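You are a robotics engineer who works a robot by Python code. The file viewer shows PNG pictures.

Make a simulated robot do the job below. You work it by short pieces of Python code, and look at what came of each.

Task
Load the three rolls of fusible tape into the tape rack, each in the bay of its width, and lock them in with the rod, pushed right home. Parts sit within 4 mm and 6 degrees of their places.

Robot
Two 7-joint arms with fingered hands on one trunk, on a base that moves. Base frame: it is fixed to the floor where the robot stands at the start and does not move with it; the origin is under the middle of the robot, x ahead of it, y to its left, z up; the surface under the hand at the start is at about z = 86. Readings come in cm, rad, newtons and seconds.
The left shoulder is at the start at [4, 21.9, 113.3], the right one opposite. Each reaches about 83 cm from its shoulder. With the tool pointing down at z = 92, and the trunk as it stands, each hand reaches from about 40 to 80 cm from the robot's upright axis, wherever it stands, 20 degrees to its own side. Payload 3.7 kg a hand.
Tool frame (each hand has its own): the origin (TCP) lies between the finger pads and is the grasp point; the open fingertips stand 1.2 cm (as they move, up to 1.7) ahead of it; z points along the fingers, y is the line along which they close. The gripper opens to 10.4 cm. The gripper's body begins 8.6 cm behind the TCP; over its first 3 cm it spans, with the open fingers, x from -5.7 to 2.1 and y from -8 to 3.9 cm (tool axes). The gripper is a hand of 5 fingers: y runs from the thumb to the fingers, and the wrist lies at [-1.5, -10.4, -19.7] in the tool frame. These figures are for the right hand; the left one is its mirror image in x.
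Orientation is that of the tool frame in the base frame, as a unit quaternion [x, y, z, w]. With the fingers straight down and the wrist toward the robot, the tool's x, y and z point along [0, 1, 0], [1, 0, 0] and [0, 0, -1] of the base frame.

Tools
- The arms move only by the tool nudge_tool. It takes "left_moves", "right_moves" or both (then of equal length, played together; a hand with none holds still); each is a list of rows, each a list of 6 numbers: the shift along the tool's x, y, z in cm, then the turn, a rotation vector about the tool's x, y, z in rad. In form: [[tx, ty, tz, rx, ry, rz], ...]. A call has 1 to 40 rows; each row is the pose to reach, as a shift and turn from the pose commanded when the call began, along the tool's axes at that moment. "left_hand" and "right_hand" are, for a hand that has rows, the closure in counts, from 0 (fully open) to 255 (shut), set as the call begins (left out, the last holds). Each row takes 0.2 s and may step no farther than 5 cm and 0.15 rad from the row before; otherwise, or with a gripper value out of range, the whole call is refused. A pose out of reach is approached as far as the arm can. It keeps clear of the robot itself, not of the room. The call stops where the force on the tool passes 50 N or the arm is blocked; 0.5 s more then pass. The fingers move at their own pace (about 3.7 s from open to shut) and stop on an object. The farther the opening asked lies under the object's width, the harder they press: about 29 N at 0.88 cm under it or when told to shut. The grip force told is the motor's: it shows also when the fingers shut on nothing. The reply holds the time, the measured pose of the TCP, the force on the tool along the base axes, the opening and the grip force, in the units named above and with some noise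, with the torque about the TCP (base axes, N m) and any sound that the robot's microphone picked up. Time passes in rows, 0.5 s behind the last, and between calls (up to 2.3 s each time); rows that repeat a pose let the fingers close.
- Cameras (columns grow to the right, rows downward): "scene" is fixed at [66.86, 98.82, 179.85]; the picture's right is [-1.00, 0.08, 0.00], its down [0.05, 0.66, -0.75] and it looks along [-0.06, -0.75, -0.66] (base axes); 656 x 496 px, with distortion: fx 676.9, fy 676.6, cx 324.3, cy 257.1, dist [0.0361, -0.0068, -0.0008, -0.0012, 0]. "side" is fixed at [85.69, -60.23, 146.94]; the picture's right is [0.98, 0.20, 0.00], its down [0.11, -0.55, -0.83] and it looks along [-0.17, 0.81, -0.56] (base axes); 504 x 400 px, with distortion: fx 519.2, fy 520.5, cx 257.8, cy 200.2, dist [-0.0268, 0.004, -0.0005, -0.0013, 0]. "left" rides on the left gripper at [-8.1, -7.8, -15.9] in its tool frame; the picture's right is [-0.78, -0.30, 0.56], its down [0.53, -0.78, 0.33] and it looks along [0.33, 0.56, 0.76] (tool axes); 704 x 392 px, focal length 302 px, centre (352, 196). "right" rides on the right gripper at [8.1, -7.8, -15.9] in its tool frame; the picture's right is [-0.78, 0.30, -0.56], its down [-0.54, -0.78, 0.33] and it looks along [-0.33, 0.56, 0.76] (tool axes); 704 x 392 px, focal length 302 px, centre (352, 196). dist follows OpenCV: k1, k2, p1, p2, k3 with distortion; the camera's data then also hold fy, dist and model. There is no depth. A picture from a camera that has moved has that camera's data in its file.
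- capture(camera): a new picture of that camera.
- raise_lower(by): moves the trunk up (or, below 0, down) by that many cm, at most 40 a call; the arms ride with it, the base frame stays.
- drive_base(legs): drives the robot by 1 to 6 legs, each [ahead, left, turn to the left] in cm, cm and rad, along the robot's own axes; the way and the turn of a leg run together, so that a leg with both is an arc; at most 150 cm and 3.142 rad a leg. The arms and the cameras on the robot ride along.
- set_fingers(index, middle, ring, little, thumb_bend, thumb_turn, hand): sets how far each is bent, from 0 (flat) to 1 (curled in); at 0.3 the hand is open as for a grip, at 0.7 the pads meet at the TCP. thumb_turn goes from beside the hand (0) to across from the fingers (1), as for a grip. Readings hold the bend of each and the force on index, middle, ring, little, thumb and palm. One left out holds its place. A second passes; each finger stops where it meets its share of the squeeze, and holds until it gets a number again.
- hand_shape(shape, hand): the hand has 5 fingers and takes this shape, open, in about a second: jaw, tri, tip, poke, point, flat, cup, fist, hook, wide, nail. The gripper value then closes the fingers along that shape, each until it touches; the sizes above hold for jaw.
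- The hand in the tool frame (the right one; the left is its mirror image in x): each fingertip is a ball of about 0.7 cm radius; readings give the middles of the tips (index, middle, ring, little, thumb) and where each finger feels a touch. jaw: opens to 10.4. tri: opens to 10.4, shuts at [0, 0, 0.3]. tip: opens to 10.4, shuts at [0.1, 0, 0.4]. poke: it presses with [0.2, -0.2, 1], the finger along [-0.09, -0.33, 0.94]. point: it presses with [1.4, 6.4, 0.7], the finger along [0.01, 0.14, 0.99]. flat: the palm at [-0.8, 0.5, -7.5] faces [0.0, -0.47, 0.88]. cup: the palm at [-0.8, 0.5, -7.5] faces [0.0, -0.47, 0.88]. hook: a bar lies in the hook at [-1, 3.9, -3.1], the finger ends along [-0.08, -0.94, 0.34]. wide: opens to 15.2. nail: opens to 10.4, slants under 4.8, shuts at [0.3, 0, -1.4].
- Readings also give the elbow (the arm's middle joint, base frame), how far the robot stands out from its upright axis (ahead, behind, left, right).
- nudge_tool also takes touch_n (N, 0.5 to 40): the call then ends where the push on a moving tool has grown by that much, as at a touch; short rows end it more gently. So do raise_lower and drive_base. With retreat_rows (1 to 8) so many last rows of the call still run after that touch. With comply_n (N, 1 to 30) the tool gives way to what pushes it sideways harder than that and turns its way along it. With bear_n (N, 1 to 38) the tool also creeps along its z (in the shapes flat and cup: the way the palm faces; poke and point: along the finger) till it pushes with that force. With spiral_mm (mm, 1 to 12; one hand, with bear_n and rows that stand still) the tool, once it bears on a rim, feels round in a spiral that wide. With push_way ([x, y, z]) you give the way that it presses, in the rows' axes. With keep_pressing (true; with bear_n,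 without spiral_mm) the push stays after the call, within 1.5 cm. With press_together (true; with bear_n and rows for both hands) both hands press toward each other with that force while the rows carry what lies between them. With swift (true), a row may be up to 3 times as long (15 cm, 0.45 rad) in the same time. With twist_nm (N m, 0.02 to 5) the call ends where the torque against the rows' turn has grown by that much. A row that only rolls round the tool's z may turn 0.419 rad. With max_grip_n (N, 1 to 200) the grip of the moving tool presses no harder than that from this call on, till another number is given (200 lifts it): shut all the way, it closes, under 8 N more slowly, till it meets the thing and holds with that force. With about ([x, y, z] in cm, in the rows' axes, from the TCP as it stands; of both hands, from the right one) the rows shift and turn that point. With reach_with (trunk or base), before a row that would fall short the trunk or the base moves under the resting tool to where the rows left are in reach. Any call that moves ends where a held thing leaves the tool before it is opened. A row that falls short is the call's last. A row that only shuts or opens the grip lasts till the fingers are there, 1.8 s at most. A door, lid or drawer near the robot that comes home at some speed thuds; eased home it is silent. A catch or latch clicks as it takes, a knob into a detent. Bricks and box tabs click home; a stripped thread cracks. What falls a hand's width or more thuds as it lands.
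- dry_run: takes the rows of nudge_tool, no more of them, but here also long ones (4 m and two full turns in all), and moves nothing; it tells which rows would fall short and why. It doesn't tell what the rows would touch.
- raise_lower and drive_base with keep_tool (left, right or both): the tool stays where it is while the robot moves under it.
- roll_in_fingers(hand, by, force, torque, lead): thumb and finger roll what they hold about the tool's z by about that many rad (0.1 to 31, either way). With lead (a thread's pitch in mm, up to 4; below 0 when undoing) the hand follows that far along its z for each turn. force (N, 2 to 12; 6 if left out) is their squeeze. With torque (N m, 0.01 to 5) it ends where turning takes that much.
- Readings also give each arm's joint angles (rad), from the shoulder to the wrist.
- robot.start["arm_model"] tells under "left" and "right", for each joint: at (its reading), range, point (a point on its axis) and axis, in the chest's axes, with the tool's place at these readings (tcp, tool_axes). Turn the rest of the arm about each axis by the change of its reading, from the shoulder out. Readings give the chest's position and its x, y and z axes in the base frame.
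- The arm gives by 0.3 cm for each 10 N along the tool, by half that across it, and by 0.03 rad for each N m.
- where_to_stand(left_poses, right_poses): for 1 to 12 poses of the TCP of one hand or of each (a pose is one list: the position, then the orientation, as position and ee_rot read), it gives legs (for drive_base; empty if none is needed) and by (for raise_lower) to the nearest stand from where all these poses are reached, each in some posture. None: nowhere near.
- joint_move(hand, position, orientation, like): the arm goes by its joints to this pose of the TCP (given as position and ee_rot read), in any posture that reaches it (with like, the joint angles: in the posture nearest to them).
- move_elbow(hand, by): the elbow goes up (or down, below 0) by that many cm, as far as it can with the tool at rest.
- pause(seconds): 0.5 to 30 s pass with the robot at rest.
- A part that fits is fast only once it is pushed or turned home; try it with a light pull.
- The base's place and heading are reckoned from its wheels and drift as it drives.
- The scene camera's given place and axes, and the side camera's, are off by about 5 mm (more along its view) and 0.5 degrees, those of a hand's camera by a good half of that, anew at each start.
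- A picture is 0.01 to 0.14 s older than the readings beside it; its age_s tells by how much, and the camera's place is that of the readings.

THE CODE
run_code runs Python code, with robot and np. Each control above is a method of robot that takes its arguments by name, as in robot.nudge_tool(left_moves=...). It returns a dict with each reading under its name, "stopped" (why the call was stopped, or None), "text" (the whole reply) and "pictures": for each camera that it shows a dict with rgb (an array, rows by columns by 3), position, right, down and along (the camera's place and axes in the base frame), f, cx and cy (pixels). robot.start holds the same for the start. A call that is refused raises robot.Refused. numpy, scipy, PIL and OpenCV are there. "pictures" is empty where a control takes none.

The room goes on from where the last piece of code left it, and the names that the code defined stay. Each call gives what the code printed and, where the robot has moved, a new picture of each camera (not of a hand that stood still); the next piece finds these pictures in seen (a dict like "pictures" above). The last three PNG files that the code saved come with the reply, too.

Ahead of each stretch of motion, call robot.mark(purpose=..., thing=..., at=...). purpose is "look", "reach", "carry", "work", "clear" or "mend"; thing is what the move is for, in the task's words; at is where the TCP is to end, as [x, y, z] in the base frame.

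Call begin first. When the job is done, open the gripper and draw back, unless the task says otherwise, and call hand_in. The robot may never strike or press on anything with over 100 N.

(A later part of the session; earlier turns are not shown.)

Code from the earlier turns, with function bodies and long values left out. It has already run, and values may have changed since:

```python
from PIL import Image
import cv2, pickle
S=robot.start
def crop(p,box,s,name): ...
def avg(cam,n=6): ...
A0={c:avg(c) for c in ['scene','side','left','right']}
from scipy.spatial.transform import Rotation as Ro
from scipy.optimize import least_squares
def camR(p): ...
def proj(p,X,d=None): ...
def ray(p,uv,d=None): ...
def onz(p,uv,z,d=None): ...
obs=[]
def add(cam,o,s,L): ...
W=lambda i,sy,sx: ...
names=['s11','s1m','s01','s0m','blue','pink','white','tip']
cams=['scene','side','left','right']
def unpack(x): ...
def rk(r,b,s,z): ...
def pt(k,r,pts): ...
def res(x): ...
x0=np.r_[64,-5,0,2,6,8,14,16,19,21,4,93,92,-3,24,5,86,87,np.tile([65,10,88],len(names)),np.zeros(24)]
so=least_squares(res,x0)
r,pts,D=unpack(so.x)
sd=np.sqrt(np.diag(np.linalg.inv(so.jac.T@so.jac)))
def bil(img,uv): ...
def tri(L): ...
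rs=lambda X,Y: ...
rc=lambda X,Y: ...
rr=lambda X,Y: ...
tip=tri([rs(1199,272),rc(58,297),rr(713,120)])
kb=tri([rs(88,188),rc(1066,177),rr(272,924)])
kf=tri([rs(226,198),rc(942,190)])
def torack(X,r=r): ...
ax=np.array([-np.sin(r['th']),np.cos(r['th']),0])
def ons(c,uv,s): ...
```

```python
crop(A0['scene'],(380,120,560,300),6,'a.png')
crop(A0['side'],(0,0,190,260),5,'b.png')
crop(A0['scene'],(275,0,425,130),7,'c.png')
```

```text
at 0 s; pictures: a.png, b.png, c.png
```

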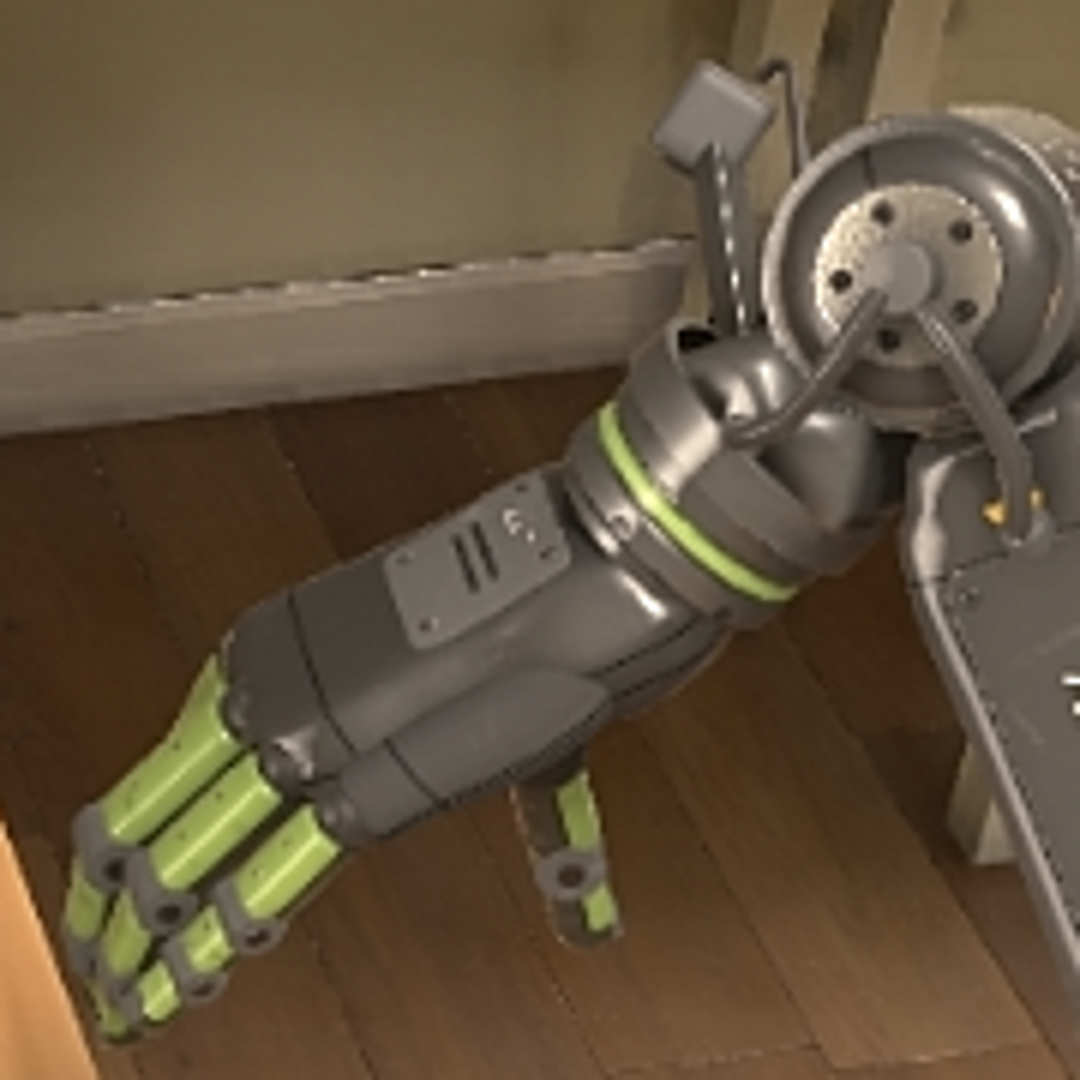

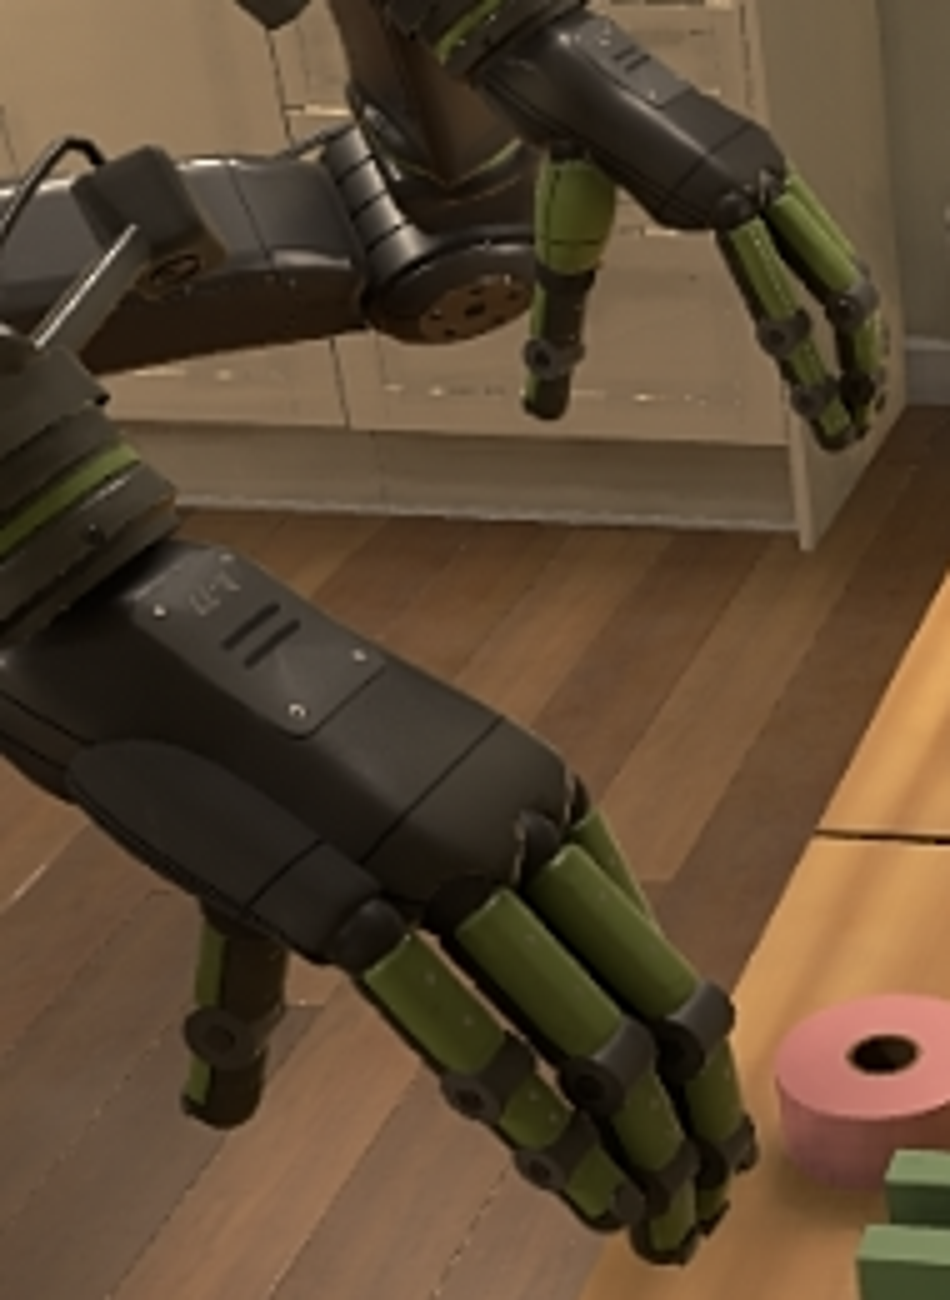

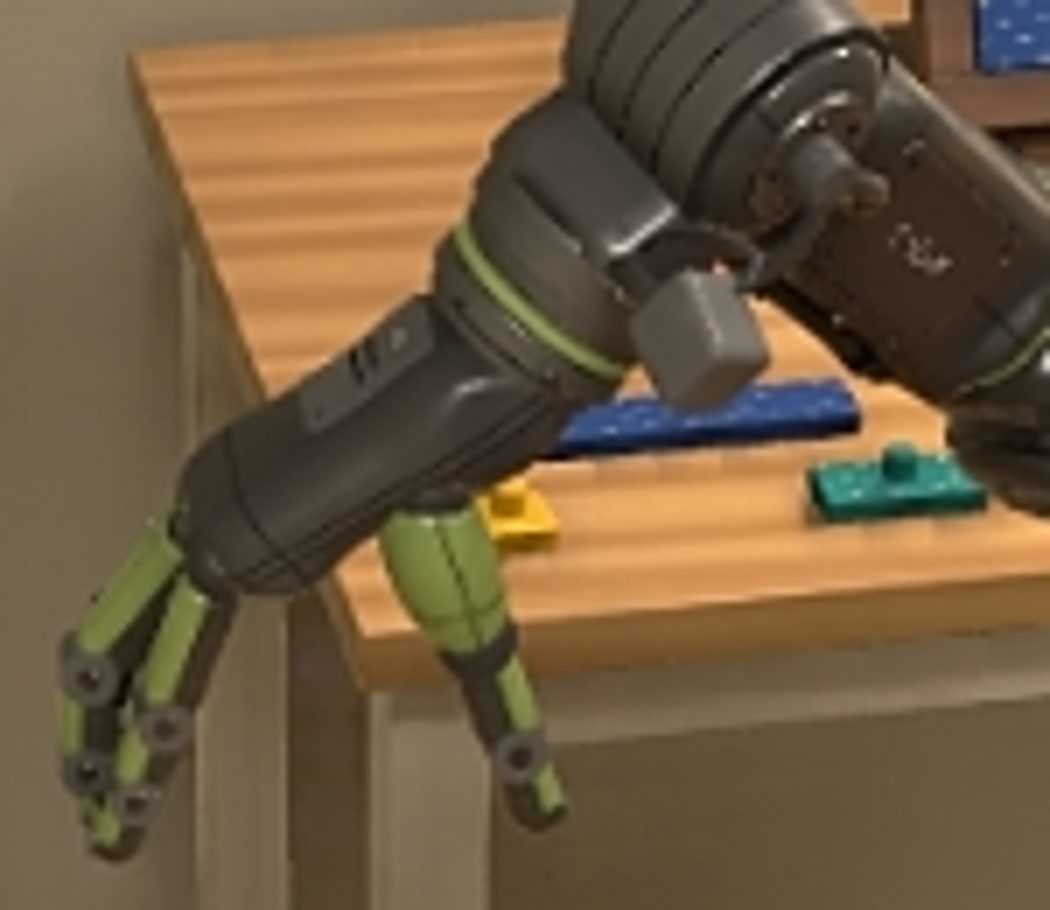

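```python
def pose(st,h): return np.array(st[h+'_position'],float),Ro.from_quat(st[h+'_ee_rot']).as_matrix()
pR,RR=pose(S,'right'); pL,RL=pose(S,'left')
def ontx(cam,uv,xt,p,R):
    c,v=ray(A0[cam],uv,D[cam]); c=R.T@(c-p); v=R.T@v; return c+v*(xt-c[0])/v[0]
for n,(X,Y),xt in [('thumb IP',(520,757),0.9),('thumb tip',(538,803),0),('thumb MCP',(478,640),0.2),('thumb base',(432,505),0.2),('idx DIP',(138,805),1.5),('idx PIP',(168,728),1.8),('idx MCP',(212,578),1.8),('mid PIP',(90,678),0),('mid DIP',(88,772),-0.3)]:
    print(n,ontx('scene',(275+X/7,Y/7),xt,pR,RR))
for n,(X,Y),xt in [('thumb IP',(212,1038),-0.8),('thumb tip',(222,1092),0),('lit DIP',(538,1168),-5),('lit PIP',(468,1098),-5.3),('lit MCP',(365,935),-4.8),('lit tip',(607,1200),-4.3),('ring PIP',(585,1085),-3.7),('ring MCP',(465,905),-3),('ring tip',(662,1232),-2.8),('mid PIP',(680,1052),-1.9),('mid MCP',(540,850),-1)]:
    print(n,ontx('side',(X/5,Y/5),xt,pR,RR))
AM=S['arm_model']
def fk(h,q,st):
    m=AM[h]; R=np.eye(3); t=np.zeros(3); Pj=[]
    for i in range(7):
        a=np.array(m['axis'][i]); a=a/np.linalg.norm(a); p=np.array(m['point'][i])
        Pj.append(R@p+t)
        Ri=Ro.from_rotvec(a*(q[i]-m['at'][i])).as_matrix()
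        t=t+R@(p-Ri@p); R=R@Ri
    C=np.array(st['chest axes']).T; c=np.array(st['chest position'])
    return C@(R@np.array(m['tcp'])+t)+c, C@R@np.array(m['tool_axes']).T, np.array(Pj)@C.T+c
print(fk('left',S['left_joint angles'],S),pL,RL)
print(robot.dry_run.__doc__)
```

```text
thumb IP [ 0.9   -5.184 -1.992]
thumb tip [ 0.    -5.826 -0.027]
thumb MCP [ 0.2   -4.05  -5.199]
thumb base [ 0.2   -2.768 -9.181]
idx DIP [ 1.5    5.384 -1.385]
idx PIP [ 1.8    4.502 -3.846]
idx MCP [ 1.8    3.207 -8.172]
mid PIP [ 0.     6.506 -4.46 ]
mid DIP [-0.3    6.675 -1.449]
thumb IP [-0.8   -5.292 -1.804]
thumb tip [ 0.    -6.055  0.35 ]
lit DIP [-5.     4.711 -2.952]
lit PIP [-5.3    3.675 -4.725]
lit MCP [-4.8    1.881 -7.938]
lit tip [-4.3    5.695 -1.771]
ring PIP [-3.7    5.317 -4.168]
ring MCP [-3.     3.008 -7.675]
ring tip [-2.8    5.976  0.192]
mid PIP [-1.9    6.56  -3.931]
mid MCP [-1.     3.685 -7.862]
(array([ 44.129,  27.012, 111.468]), array([[ 0.002,  1.   ,  0.002],
       [ 1.   , -0.002, -0.   ],
       [-0.   ,  0.002, -1.   ]]), array([[  4.01 ,  15.07 , 113.352],
       [  4.01 ,  21.92 , 113.348],
       [  9.377,  29.704, 112.254],
       [ 23.153,  47.188, 111.099],
       [ 27.594,  41.996, 117.818],
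       [ 33.655,  28.542, 131.174],
       [ 36.977,  28.535, 126.788]])) [ 44.33  27.05 111.28] [[ 0.001  1.    -0.003]
 [ 1.    -0.001  0.   ]
 [-0.    -0.003 -1.   ]]
None
at 0 s; pictures: none, as the robot has not moved
```

```python
Z=np.array([0,0,1.]); ZT=86.0
Wd=dict(pink=3.5,white=5.0,blue=2.0); Bay=dict(pink=0,white=1,blue=2)
def gripframe(phi,lev=0.0):
    # columns d,y,n in the left tool frame
    d=np.array([np.cos(phi),0,np.sin(phi)]); n=np.array([-np.sin(phi),0,np.cos(phi)]); y=np.array([0,1.,0])
    return np.c_[d,y,n]@Ro.from_rotvec([lev,0,0]).as_matrix()
def pickR(psi,G):
    d=np.array([np.cos(psi),np.sin(psi),0]); n=-Z; return np.c_[d,np.cross(n,d),n]@G.T
def placeR(G,ax=ax,bx=bx): return np.c_[-Z,bx,-ax]@G.T
def ikall(h,p,R,st,shift=np.zeros(3),n=25,seed=0):
    rg=np.array(AM[h]['range']); rng=np.random.default_rng(seed); out=[]
    mid=rg.mean(1); hf=(rg[:,1]-rg[:,0])/2
    for i in range(n):
        q0=np.array(st[h+'_joint angles']) if i==0 else rng.uniform(rg[:,0],rg[:,1])
        def f(q):
            a,B,_=fk(h,q,st); return np.r_[a+shift-p,30*Ro.from_matrix(B@R.T).as_rotvec(),0.1*((q-mid)/hf)**4]
        s=least_squares(f,np.clip(q0,rg[:,0]+1e-3,rg[:,1]-1e-3),bounds=(rg[:,0],rg[:,1]),max_nfev=60)
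        if np.abs(s.fun[:6]).max()<0.1: out.append((np.minimum(s.x-rg[:,0],rg[:,1]-s.x).min(),s.x,fk(h,s.x,st)[2][3]+shift))
    return sorted(out,key=lambda a:-a[0])
G=gripframe(np.radians(52))
print('base front',[onz(A0['scene'],(447,430),z,D['scene']) for z in (15,25)],'legs',onz(A0['left'],(508,308),0),onz(A0['left'],(488,327),0))
import time
t0=time.time()
for dx in [0,12]:
    sh=np.array([dx,0,0.])
    for nm,psis in [('pink',[-20,0,30]),('white',[0,30]),('blue',[-20,0])]:
        for psi in psis:
            ps=np.radians(psi); p=np.r_[pts[nm][:2],87.6]-np.array([np.cos(ps),np.sin(ps),0])
            o=ikall('left',p,pickR(ps,G),S,sh,n=4); print(dx,nm,psi,o[0] if o else None)
    for s_ in [3.5,16]:
        o=ikall('left',rk(r,0,s_,93.2),placeR(G),S,sh,n=4); print(dx,'place',s_,o[0] if o else None)
print(time.time()-t0)
```

```text
base front [array([23.588, -9.483, 15.   ]), array([26.207, -2.921, 25.   ])] legs [48.744 33.272  0.   ] [45.709 42.837  0.   ]
0 pink -20 (np.float64(0.7392924042930853), array([ 0.732,  0.999, -0.862,  1.774,  1.831, -0.735, -1.931]), array([ 17.303,  47.765, 100.492]))
0 pink 0 (np.float64(0.5190956881300273), array([ 0.776,  1.041, -1.02 ,  1.994,  1.026, -0.523, -0.97 ]), array([ 17.006,  48.435, 101.602]))
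0 pink 30 (np.float64(0.3902707762102571), array([ 0.761,  0.824, -1.061,  2.123,  0.191, -1.076, -0.085]), array([20.468, 44.003, 97.492]))
0 white 0 None
0 white 30 None
0 blue -20 None
0 blue 0 (np.float64(0.5870139412828117), array([ 1.221,  0.231, -1.082,  0.622,  1.744, -0.622, -1.954]), array([ 33.72 ,  27.457, 103.517]))
0 place 3.5 (np.float64(0.6442590916466948), array([ 1.498,  0.243, -1.64 ,  1.246,  1.002, -0.694,  1.616]), array([ 35.185,  27.608, 110.937]))
0 place 16 (np.float64(0.9200936733796024), array([ 1.126,  0.519, -1.056,  1.483,  0.926, -0.934,  1.202]), array([ 30.082,  36.13 , 102.022]))
12 pink -20 (np.float64(0.30178923837568083), array([ 0.96 ,  1.381, -1.384,  2.211, -1.227,  0.341,  1.227]), array([ 22.709,  52.696, 109.11 ]))
12 pink 0 (np.float64(0.10879691722921248), array([ 0.473,  1.294, -0.933,  2.404,  0.54 , -0.491, -0.508]), array([ 21.716,  51.994, 104.807]))
12 pink 30 (np.float64(4.440892098500626e-16), array([ 0.395,  0.888, -0.925,  2.513, -0.032, -1.281, -0.077]), array([25.288, 45.524, 94.2  ]))
12 white 0 (np.float64(0.6419874835586734), array([ 1.073,  0.509, -0.622,  0.677,  1.672, -0.961, -2.24 ]), array([ 41.611,  36.371, 101.277]))
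12 white 30 (np.float64(0.9953190118772159), array([ 0.994,  0.594, -0.869,  1.123,  0.85 , -0.603, -0.963]), array([39.457, 38.403, 99.618]))
12 blue -20 (np.float64(0.977891146630602), array([ 1.038,  0.576, -1.03 ,  1.237,  1.818, -0.8  , -2.012]), array([ 40.245,  37.77 , 100.256]))
12 blue 0 (np.float64(0.9859054853287714), array([ 0.956,  0.584, -1.015,  1.487,  1.104, -0.635, -1.192]), array([38.992, 38.003, 98.411]))
12 place 3.5 (np.float64(0.7056964137004416), array([ 1.123,  0.355, -1.215,  1.808,  0.586, -1.176,  1.703]), array([ 43.701,  31.186, 100.805]))
12 place 16 (np.float64(0.49498112383260207), array([ 1.025,  0.73 , -1.092,  2.018,  0.746, -1.07 ,  1.553]), array([ 37.696,  41.753, 101.253]))
4.0420122146606445
at 0 s; pictures: none, as the robot has not moved
```

```python
from scipy.spatial.transform import RotationSpline, Slerp
from scipy.interpolate import CubicSpline, PchipInterpolator
st=S
def path(p0,R0,wps,v=3.5,w=0.12,nmin=3):
    Ps=np.array([p0]+[a for a,b in wps]); Rs=Ro.from_matrix([R0]+[b for a,b in wps])
    seg=[max(np.linalg.norm(Ps[i+1]-Ps[i])/v,(Rs[i].inv()*Rs[i+1]).magnitude()/w,1e-3) for i in range(len(wps))]
    T=np.r_[0,np.cumsum(seg)]
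    fp=PchipInterpolator(T,Ps); fr=Slerp(T,Rs)
    n=max(nmin,int(np.ceil(T[-1]))+2)
    wgt=np.ones(n); 
    if n>=5: wgt[[0,-1]]=0.3; wgt[[1,-2]]=0.7
    elif n>=3: wgt[[0,-1]]=0.6
    u=np.clip(np.cumsum(wgt)/wgt.sum()*T[-1],0,T[-1])
    return fp(u),fr(u).as_matrix()
def torows(p0,R0,Ps,Rs): return [list(map(float,np.r_[R0.T@(p-p0),Ro.from_matrix(R0.T@R).as_rotvec()])) for p,R in zip(Ps,Rs)]
def rows(h,wps,**k):
    p0,R0=pose(st,h); return torows(p0,R0,*path(p0,R0,wps,**k))
def show(h,s=None):
    s=s or st
    print('t',s['t'],'stopped',s['stopped'])
    for k in s:
        if k.startswith(h+'_') or not (k.startswith('left_') or k.startswith('right_') or k in('t','stopped','text','pictures','chest axes','stands out','arm_model')): print(' ',k,s[k])
def go(h,wps,v=3.5,w=0.12,nmin=3,hold=0,**kw):
    global st
    R_=rows(h,wps,v=v,w=w,nmin=nmin); R_+=[R_[-1]]*hold
    st=robot.nudge_tool(**{h+'_moves':R_},**kw)
    p,R=pose(st,h); print('rows',len(R_),'err',p-wps[-1][0],Ro.from_matrix(R@wps[-1][1].T).as_rotvec(),'stopped',st['stopped'])
    return st
def dry(h,wps,**k):
    R_=rows(h,wps,**k); o=robot.dry_run(**{h+'_moves':R_}); print(len(R_),o['text'][:900]); return o
psi=np.radians(8); G=gripframe(np.radians(52)); Rp=pickR(psi,G); dv=np.array([np.cos(psi),np.sin(psi),0])
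pg=np.r_[pts['pink'][:2],87.7]-1.3*dv; pre=pg-6*Rp[:,2]+1.0*Z
print(pg,pre)
o=dry('left',[(pre,Rp),(pg,Rp)])
print(o.keys())
o=dry('left',[(pre,Rp),(pg,Rp),(pg+12*Z,Rp),(rk(r,0,3.5,101),placeR(G)),(rk(r,0,3.5,93.4),placeR(G))],v=6,w=0.2)
```

```text
[52.186 17.17  87.7  ] [47.503 16.512 92.394]
18 every row is in reach
left fingertips at the last pose, as now bent (base frame): [[52.8, 11.4, 87.1], [53.9, 11.5, 88.4], [54.7, 11.5, 90.0], [54.1, 11.7, 92.4], [51.5, 23.0, 87.7]]
dict_keys(['stopped', 'text', 'every row is in reach', 'left fingertips at the last pose, as now bent (base frame)', 'pictures'])
26 every row is in reach
left fingertips at the last pose, as now bent (base frame): [[70.0, -8.2, 93.7], [69.9, -6.9, 92.6], [69.9, -5.3, 91.8], [69.3, -3.0, 92.4], [58.3, -8.9, 93.4]]
at 0 s; pictures: scene, side
```

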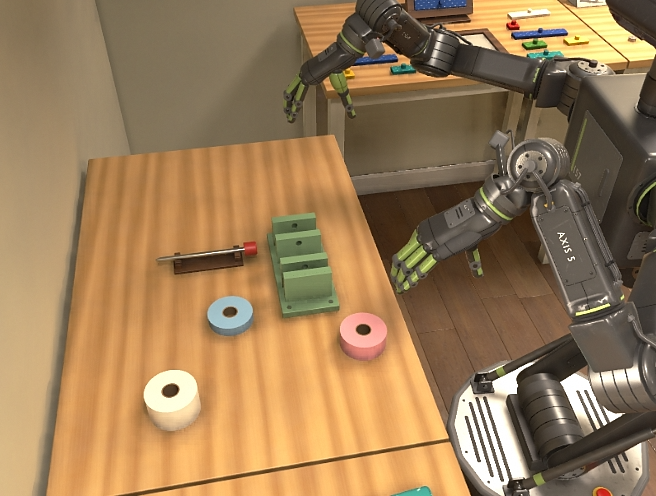

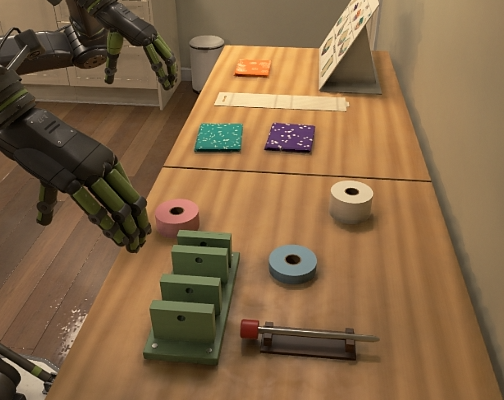

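```python
robot.mark(purpose='reach',thing='pink roll of fusible tape',at=list(pg))
go('left',[(pre,Rp)],max_grip_n=16)
show('left'); print(st['pictures'].keys())
```

```text
rows 16 err [-0.113  0.058  0.016] [-0.001  0.003  0.003] stopped None
t 4.3 stopped None
  left_position [47.39, 16.57, 92.41]
  left_ee_rot [0.897, 0.064, 0.436, -0.031]
  left_wrist_force [-0.9, 0.0, 0.0]
  left_moment [0.0, -0.01, 0.03]
  left_gripper_width 10.35
  left_finger_force 0.1
  left_shape jaw
  left_bend [0.3, 0.3, 0.3, 0.3, 0.3, 0.97]
  left_finger forces [0.0, 0.0, 0.1, 0.1, 0.0, 0.1]
  left_fingertips [[-0.55, 5.85, 0.22], [1.1, 5.88, 0.48], [2.74, 6.02, 0.03], [4.31, 5.7, -1.84], [-0.08, -5.86, 0.21]]
  left_joint angles [0.883, 1.138, -1.093, 2.311, 0.628, -0.737, -0.384]
  left_elbow [15.67, 49.92, 104.58]
  left joints allow a turn about the tool's z of [4.014, -2.443]
  trunk travel left (down, up) [-37.0, 10.1]
  robot x, y, heading [-0.15, -0.02, -0.0]
  chest position [0.24, 0.06, 113.31]
dict_keys([])
at 4 s; pictures: scene, left, side
```

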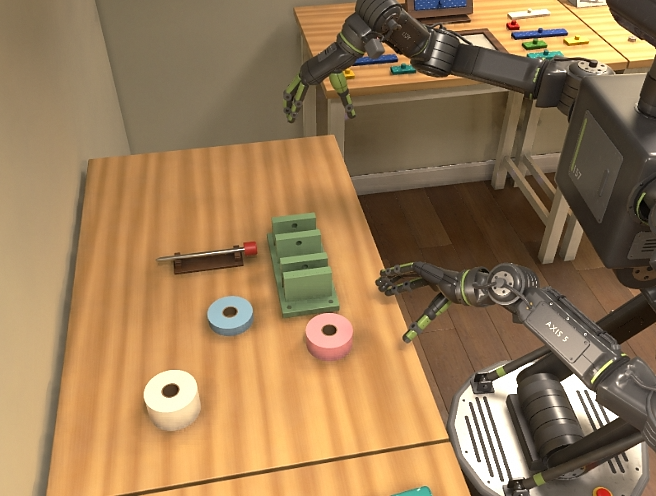

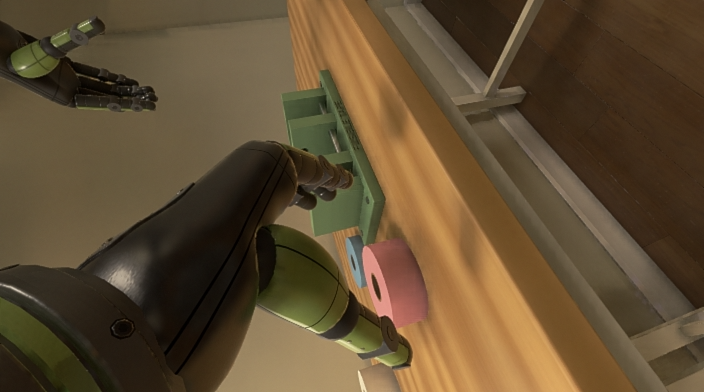

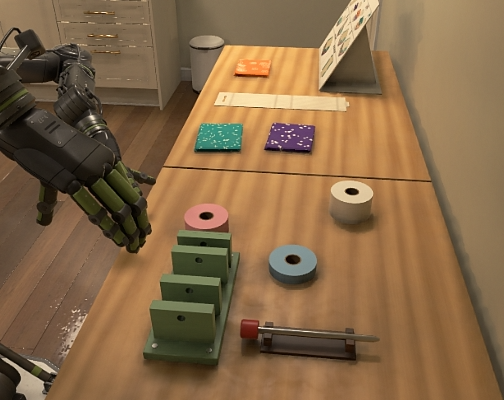

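```python
print(st['text'][:600])
A1={c:avg(c,3) for c in ['scene','side','left']}
crop(A1['scene'],(270,240,470,380),6,'a.png')
crop(A1['side'],(130,160,270,260),8,'b.png')
crop(A1['left'],(260,50,460,392),3,'c.png')
```

```text
t: 4.3
left_position: [47.39, 16.57, 92.41]
left_ee_rot: [0.897, 0.064, 0.436, -0.031]
left_wrist_force: [-0.9, 0.0, 0.0]
left_moment: [0.0, -0.01, 0.03]
left_gripper_width: 10.35
left_finger_force: 0.1
left_shape: jaw
left_bend: [0.3, 0.3, 0.3, 0.3, 0.3, 0.97]
left_finger forces: [0.0, 0.0, 0.1, 0.1, 0.0, 0.1]
left_fingertips: [[-0.55, 5.85, 0.22], [1.1, 5.88, 0.48], [2.74, 6.02, 0.03], [4.31, 5.7, -1.84], [-0.08, -5.86, 0.21]]
left_joint angles: [0.883, 1.138, -1.093, 2.311, 0.628, -0.737, -0.384]
left_elbow: [15.67, 49.92, 104.58]
right_position: [57.96, -18.13, 112.53]
right_ee_rot: [0.707
at 4 s; pictures: a.png, b.png, c.png
```

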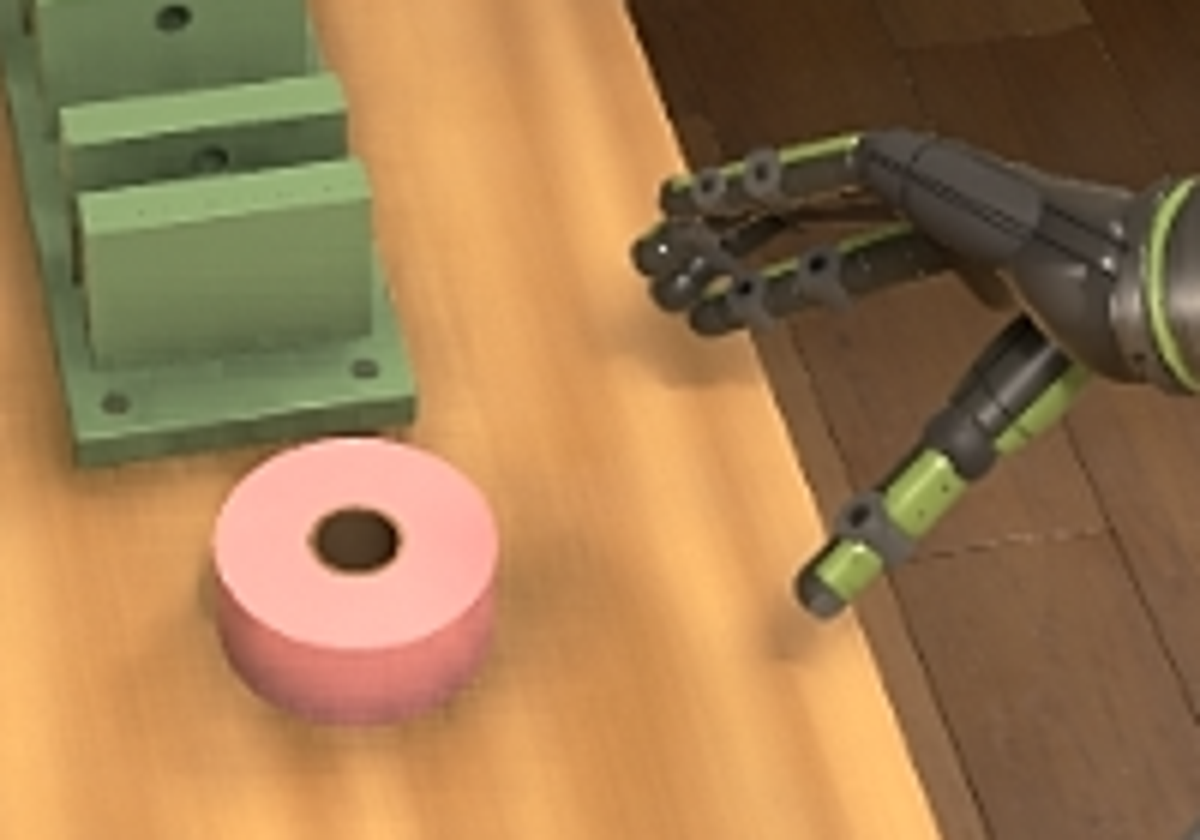

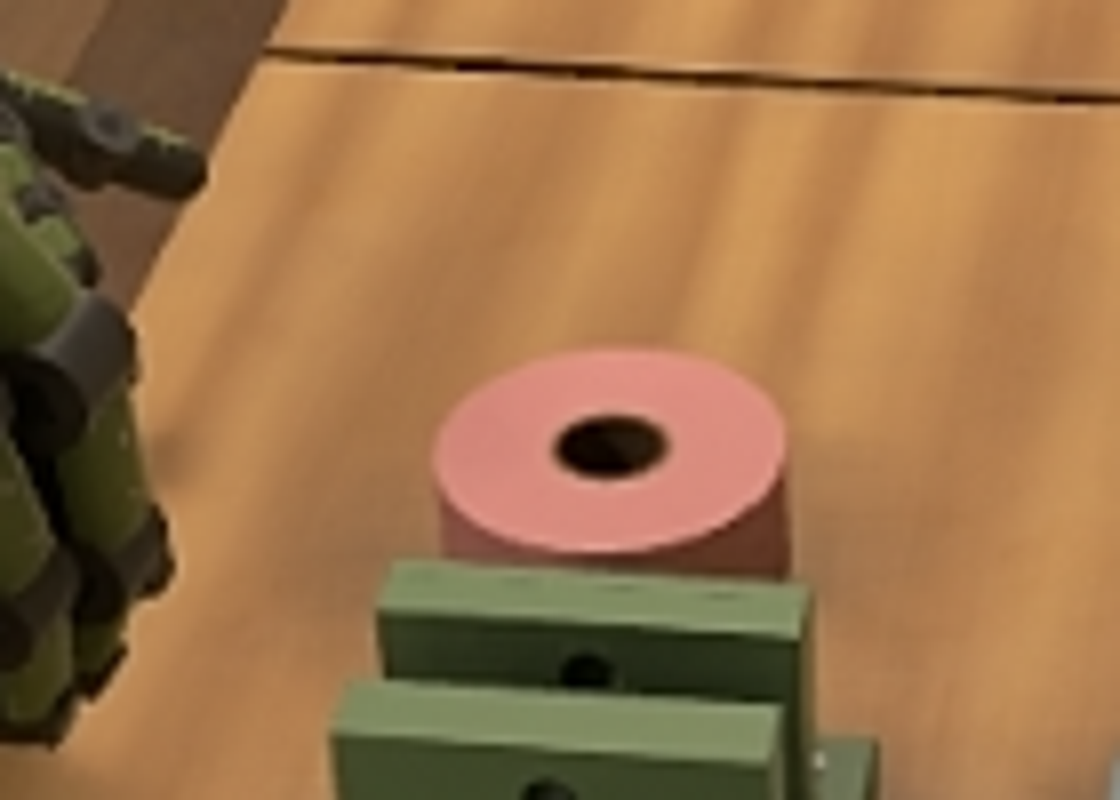

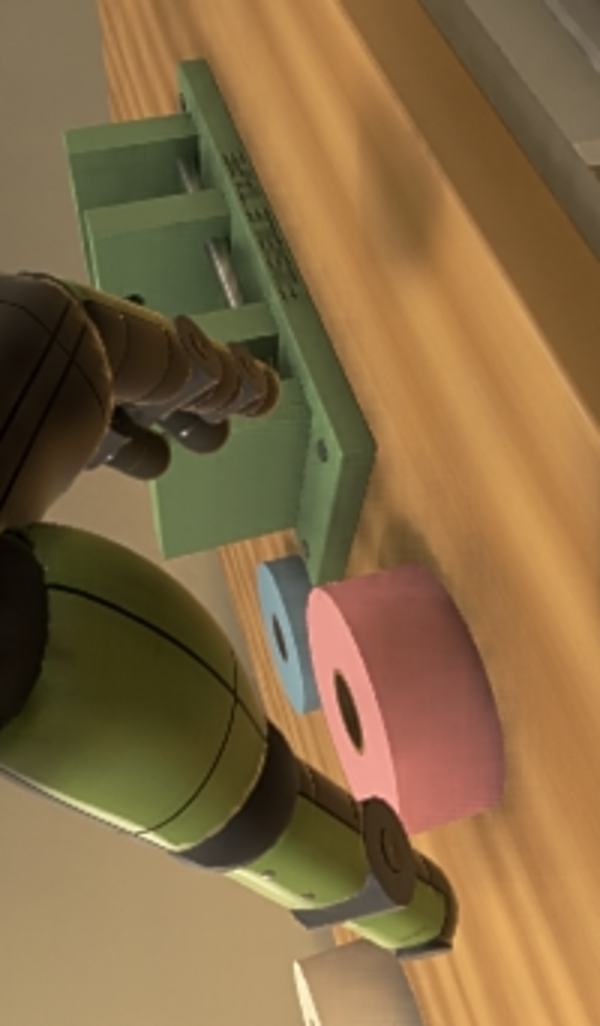

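```python
print(st['text'][600:])
V={c:(A0[c],c) for c in cams}; V['left1']=(A1['left'],'left')
add('left1',(260,50),3,[(W(0,0,-1),(63,133)),(W(1,0,-1),(84,211)),(W(3,1,1),(163,559)),(('B',1,0,-1),(178,62)),(('B',0,0,-1),(204,59)),(('B',1,1,-1),(344,450)),(('B',0,1,-1),(376,445)),(('P','s1m'),(322,451)),(('P','blue'),(279,638)),(('P','pink2'),(348,711))])
add('scene',(270,240),6,[(('P','pink2'),(355.5,540))]); add('side',(130,160),8,[(('P','pink2'),(610,446))])
names.append('pink2')
def res(x):
    r,pts,D=unpack(x); e=[]
    for c,k,uv in obs: e+=list((proj(V[c][0],pt(k,r,pts),D[V[c][1]])[0]-uv)/(0.4 if c in cams else 0.7))
    for c in cams:
        f=1 if c in('scene','side') else 0.55
        e+=list(D[c][:3]/(np.array([.3,.3,.5])*f))+list(D[c][3:]/(0.006*f))
    return np.array(e)
x1=np.r_[so.x[:-24],59,17,89.5,so.x[-24:]]
so=least_squares(res,x1); r,pts,D=unpack(so.x); print(r);print(pts);print(D); print(np.sqrt(np.mean(so.fun**2)),so.fun[-48:-24])
def circ(c,n,rad,N=72):
    n=n/np.linalg.norm(n); u=np.cross(n,[0.3,0.5,0.81]); u/=np.linalg.norm(u); v=np.cross(n,u); a=np.linspace(0,2*np.pi,N+1)
    return c+rad*(np.outer(np.cos(a),u)+np.outer(np.sin(a),v))
def racklines(r):
    L=[]
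    for i in range(4):
        s0,s1=r['s'][2*i:2*i+2]; h=r['hw']
        L.append(np.array([rk(r,b,s,r['zt']) for b,s in [(-h,s0),(h,s0),(h,s1),(-h,s1),(-h,s0)]]))
    L.append(np.array([rk(r,b*r['bw'],r['bs'][s],r['zb'][1]) for b,s in [(-1,0),(1,0),(1,1),(-1,1),(-1,0)]]))
    return L
def overlay(p,d,L,box,s,name):
    im=np.array(Image.fromarray(p['rgb']).crop(box).resize(((box[2]-box[0])*s,(box[3]-box[1])*s),Image.BICUBIC))
    for l in L:
        uv=(proj(p,l,d)-box[:2])*s-0.5
        cv2.polylines(im,[np.clip(uv*16,-1e6,1e6).round().astype(np.int32)],False,(255,255,0),1,cv2.LINE_AA,4)
    Image.fromarray(im).save(name)
L=racklines(r)+[circ(pts['pink2'],Z,4.25),circ(pts['pink2']-3.5*Z,Z,4.25)]
overlay(A1['left'],D['left'],L,(260,50,460,392),3,'c.png')
p_,R_=pose(st,'left')
L+=[circ(p_+R_@np.array(t),A1['scene']['along'],0.7) for t in st['left_fingertips']]
overlay(A1['scene'],D['scene'],L,(270,240,470,380),6,'a.png')
```

```text
, 0.707, -0.001, -0.001]
right_wrist_force: [-1.0, 0.8, -0.2]
right_moment: [-0.01, 0.02, -0.01]
right_gripper_width: 10.37
right_finger_force: 0.0
right_shape: jaw
right_bend: [0.3, 0.3, 0.3, 0.3, 0.3, 0.97]
right_finger forces: [0.1, 0.0, 0.0, 0.0, 0.0, 0.0]
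right_fingertips: [[0.54, 5.83, 0.28], [-1.05, 5.87, 0.35], [-2.78, 5.9, 0.0], [-4.28, 5.63, -1.96], [0.02, -5.93, 0.17]]
right_joint angles: [1.599, 0.567, -0.96, 1.501, -2.107, 1.751, -2.419]
right_elbow: [31.34, -37.76, 115.15]
left joints allow a turn about the tool's z of: [4.014, -2.443]
trunk travel left (down, up): [-37.0, 10.1]
robot x, y, heading: [-0.15, -0.02, -0.0]
stands out: [65.6, 36.2, 57.0, 45.4]
chest position: [0.24, 0.06, 113.31]
chest axes: [[1.0, 0.0, -0.002], [0.0, 1.0, -0.0004], [0.002, 0.0004, 1.0]]
{'o': array([ 64.608, -11.515]), 'th': np.float64(0.10420599050086506), 's': array([ 0.   ,  1.688,  5.611,  7.322, 12.697, 14.466, 16.838, 18.549]), 'hw': np.float64(4.484859757591751), 'zt': np.float64(93.51218652820387), 'zh': np.float64(92.13561125684994), 'bs': array([-2.663, 21.212]), 'bw': np.float64(5.469178681939897), 'zb': array([85.895, 87.195])}
{'s11': array([66.57 ,  8.824, 87.432]), 's1m': array([58.576,  8.012, 87.42 ]), 's01': array([ 68.699, -12.49 ,  87.404]), 's0m': array([ 60.728, -13.323,  87.47 ]), 'blue': array([77.648,  9.524, 87.894]), 'pink': array([53.556, 17.437, 89.362]), 'white': array([86.492, 29.158, 90.842]), 'tip': array([92.792, -6.017, 88.226]), 'pink2': array([59.643, 17.091, 89.345])}
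{'scene': array([ 0.015, -0.068, -0.003,  0.001,  0.003, -0.003]), 'side': array([-0.019,  0.063, -0.102, -0.005,  0.001,  0.005]), 'left': array([-0.185, -0.058, -0.052, -0.002,  0.001, -0.004]), 'right': array([-0.137, -0.053,  0.311,  0.005,  0.001,  0.001])}
0.5199247676189532 [ 0.136 -0.665  0.653 -0.175  0.485 -0.184  0.747  0.209  0.546 -0.007 -1.07   1.182 -0.038 -0.271 -0.357 -0.072 -0.325 -0.165 -0.268 -0.5   -0.041  0.545
  0.034 -0.335]
at 4 s; pictures: c.png, a.png
```

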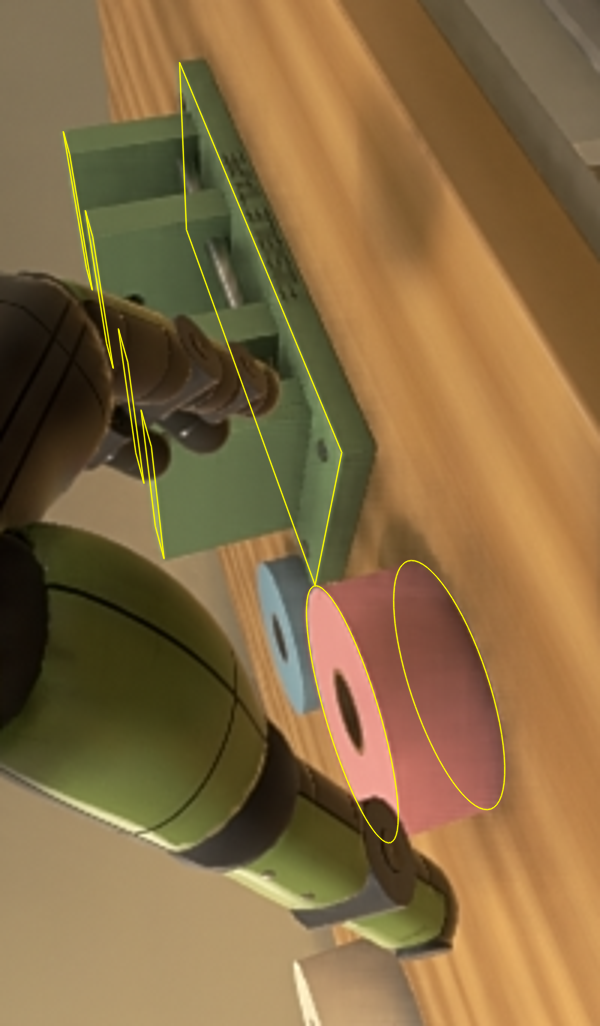

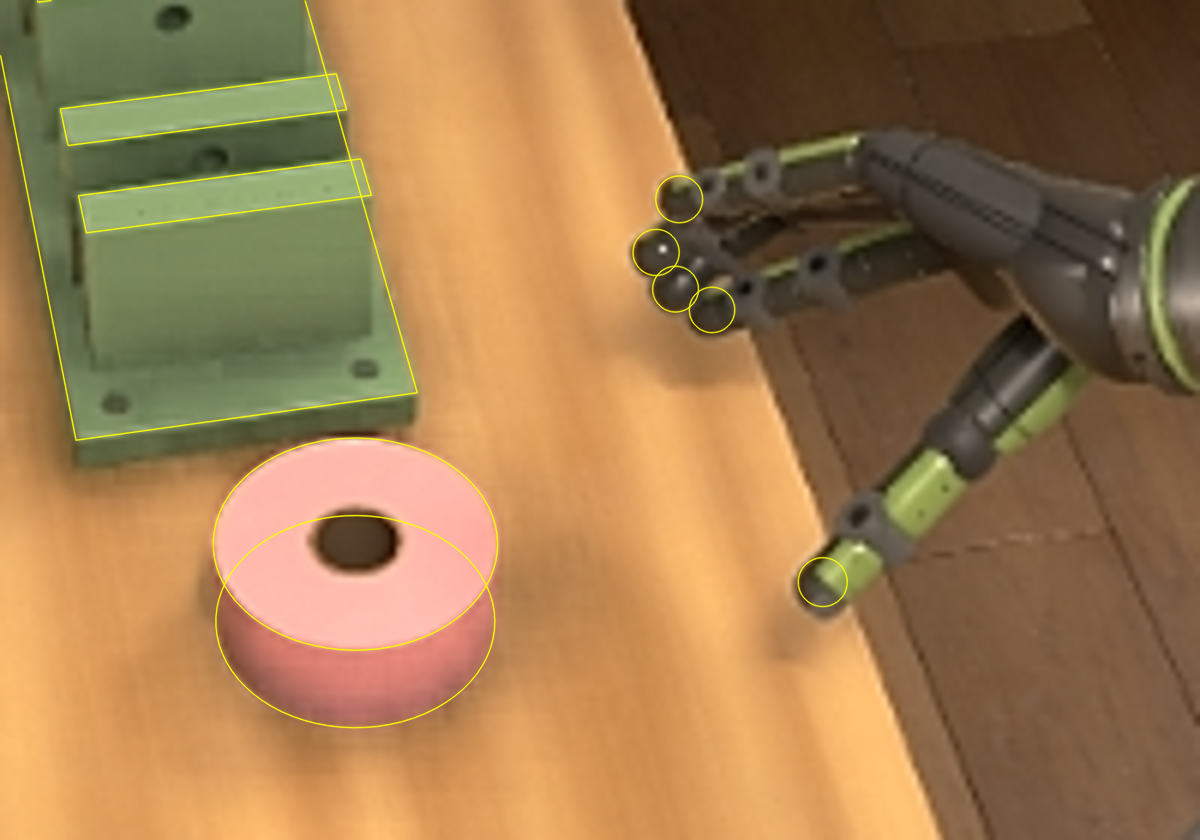

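```python
ax=np.array([-np.sin(r['th']),np.cos(r['th']),0]); bx=np.array([np.cos(r['th']),np.sin(r['th']),0])
psi=np.radians(6); Rp=pickR(psi,G); dv=np.array([np.cos(psi),np.sin(psi),0])
pg=np.r_[pts['pink2'][:2],87.7]-1.3*dv
robot.mark(purpose='reach',thing='pink roll of fusible tape',at=list(pg))
go('left',[(pg-3*dv+2*Z,Rp),(pg,Rp)],v=2.0)
show('left')
```

```text
rows 9 err [ 0.17  -0.235  0.08 ] [-0.004 -0.007  0.   ] stopped None
t 6.7 stopped None
  left_position [58.52, 16.72, 87.78]
  left_ee_rot [0.896, 0.048, 0.441, -0.021]
  left_wrist_force [0.1, 0.0, 0.6]
  left_moment [0.0, 0.0, -0.01]
  left_gripper_width 10.35
  left_finger_force 0.1
  left_shape jaw
  left_bend [0.3, 0.3, 0.3, 0.3, 0.3, 0.97]
  left_finger forces [0.0, 0.1, 0.0, 0.0, 0.0, 0.1]
  left_fingertips [[-0.55, 5.85, 0.22], [1.1, 5.88, 0.48], [2.74, 6.02, 0.03], [4.31, 5.7, -1.84], [-0.08, -5.86, 0.21]]
  left_joint angles [0.997, 0.927, -1.215, 1.824, 0.88, -0.51, -0.745]
  left_elbow [21.31, 46.03, 103.09]
  left joints allow a turn about the tool's z of [3.84, -1.571]
  trunk travel left (down, up) [-37.0, 10.1]
  robot x, y, heading [-0.15, -0.02, -0.0]
  chest position [0.28, 0.05, 113.31]
at 7 s; pictures: scene, left, side
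```

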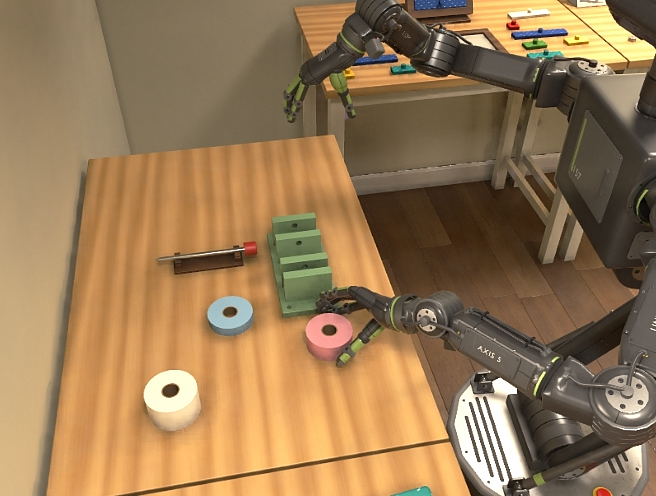

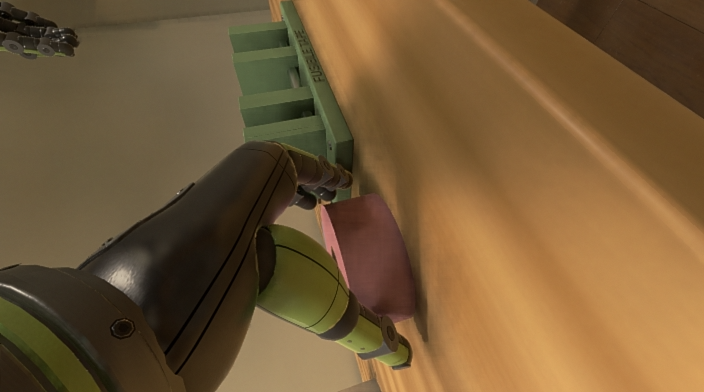

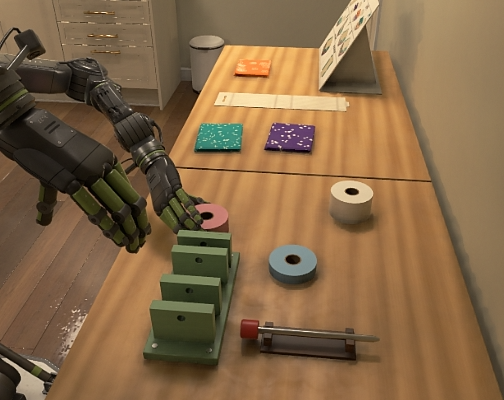

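```python
st=robot.set_fingers(index=0.5,middle=0.5,thumb_bend=0.5,hand='left')
show('left')
```

```text
t 8.0 stopped None
  left_position [58.53, 16.95, 87.88]
  left_ee_rot [0.895, 0.048, 0.442, -0.023]
  left_wrist_force [-0.3, 0.6, 1.7]
  left_mean force [0.24, 0.09, 0.29]
  left_moment [0.1, -0.01, 0.01]
  left_gripper_width 8.03
  left_finger_force 10.9
  left_shape fingers
  left_bend [0.33, 0.37, 0.3, 0.3, 0.5, 0.97]
  left_finger forces [0.7, 10.1, 0.1, 0.0, 11.4, 0.0]
  left_fingertips [[-0.74, 5.26, 0.46], [1.31, 4.97, 0.4], [2.74, 6.02, 0.03], [4.31, 5.7, -1.84], [-0.43, -4.21, 0.28]]
  left_touch [[-0.62, 4.15, -0.76], [1.08, 4.46, 0.38], None, None, [-0.26, -3.74, 0.43]]
  left_joint angles [0.998, 0.927, -1.215, 1.824, 0.878, -0.511, -0.745]
  left_elbow [21.55, 46.52, 102.87]
  trunk travel left (down, up) [-37.0, 10.1]
  robot x, y, heading [-0.15, -0.02, -0.0]
  chest position [0.27, 0.06, 113.31]
at 8 s; pictures: scene, left, side
```

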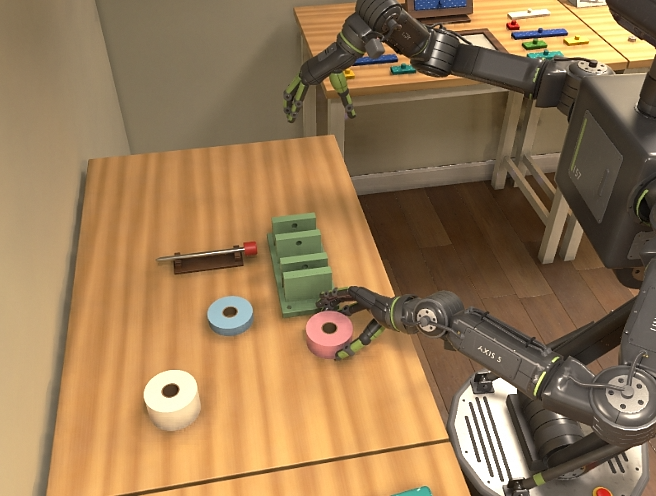

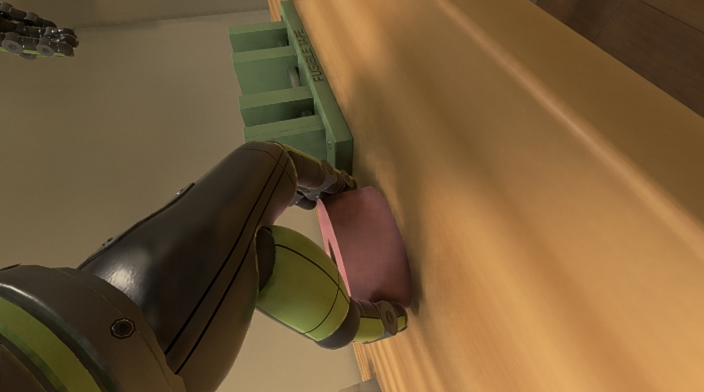

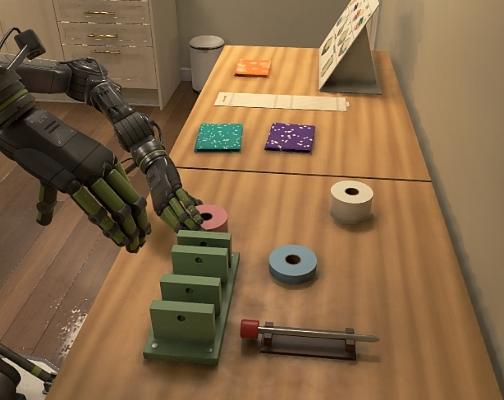

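```python
A2={c:avg(c,3) for c in ['scene','side','left']}
crop(A2['scene'],(290,270,420,380),8,'a.png')
crop(A2['left'],(240,120,460,360),4,'c.png')
print(onz(A2['scene'],(330,328.5),89.35,D['scene']))
```

```text
[59.47  16.695 89.35 ]
at 8 s; pictures: a.png, c.png
```

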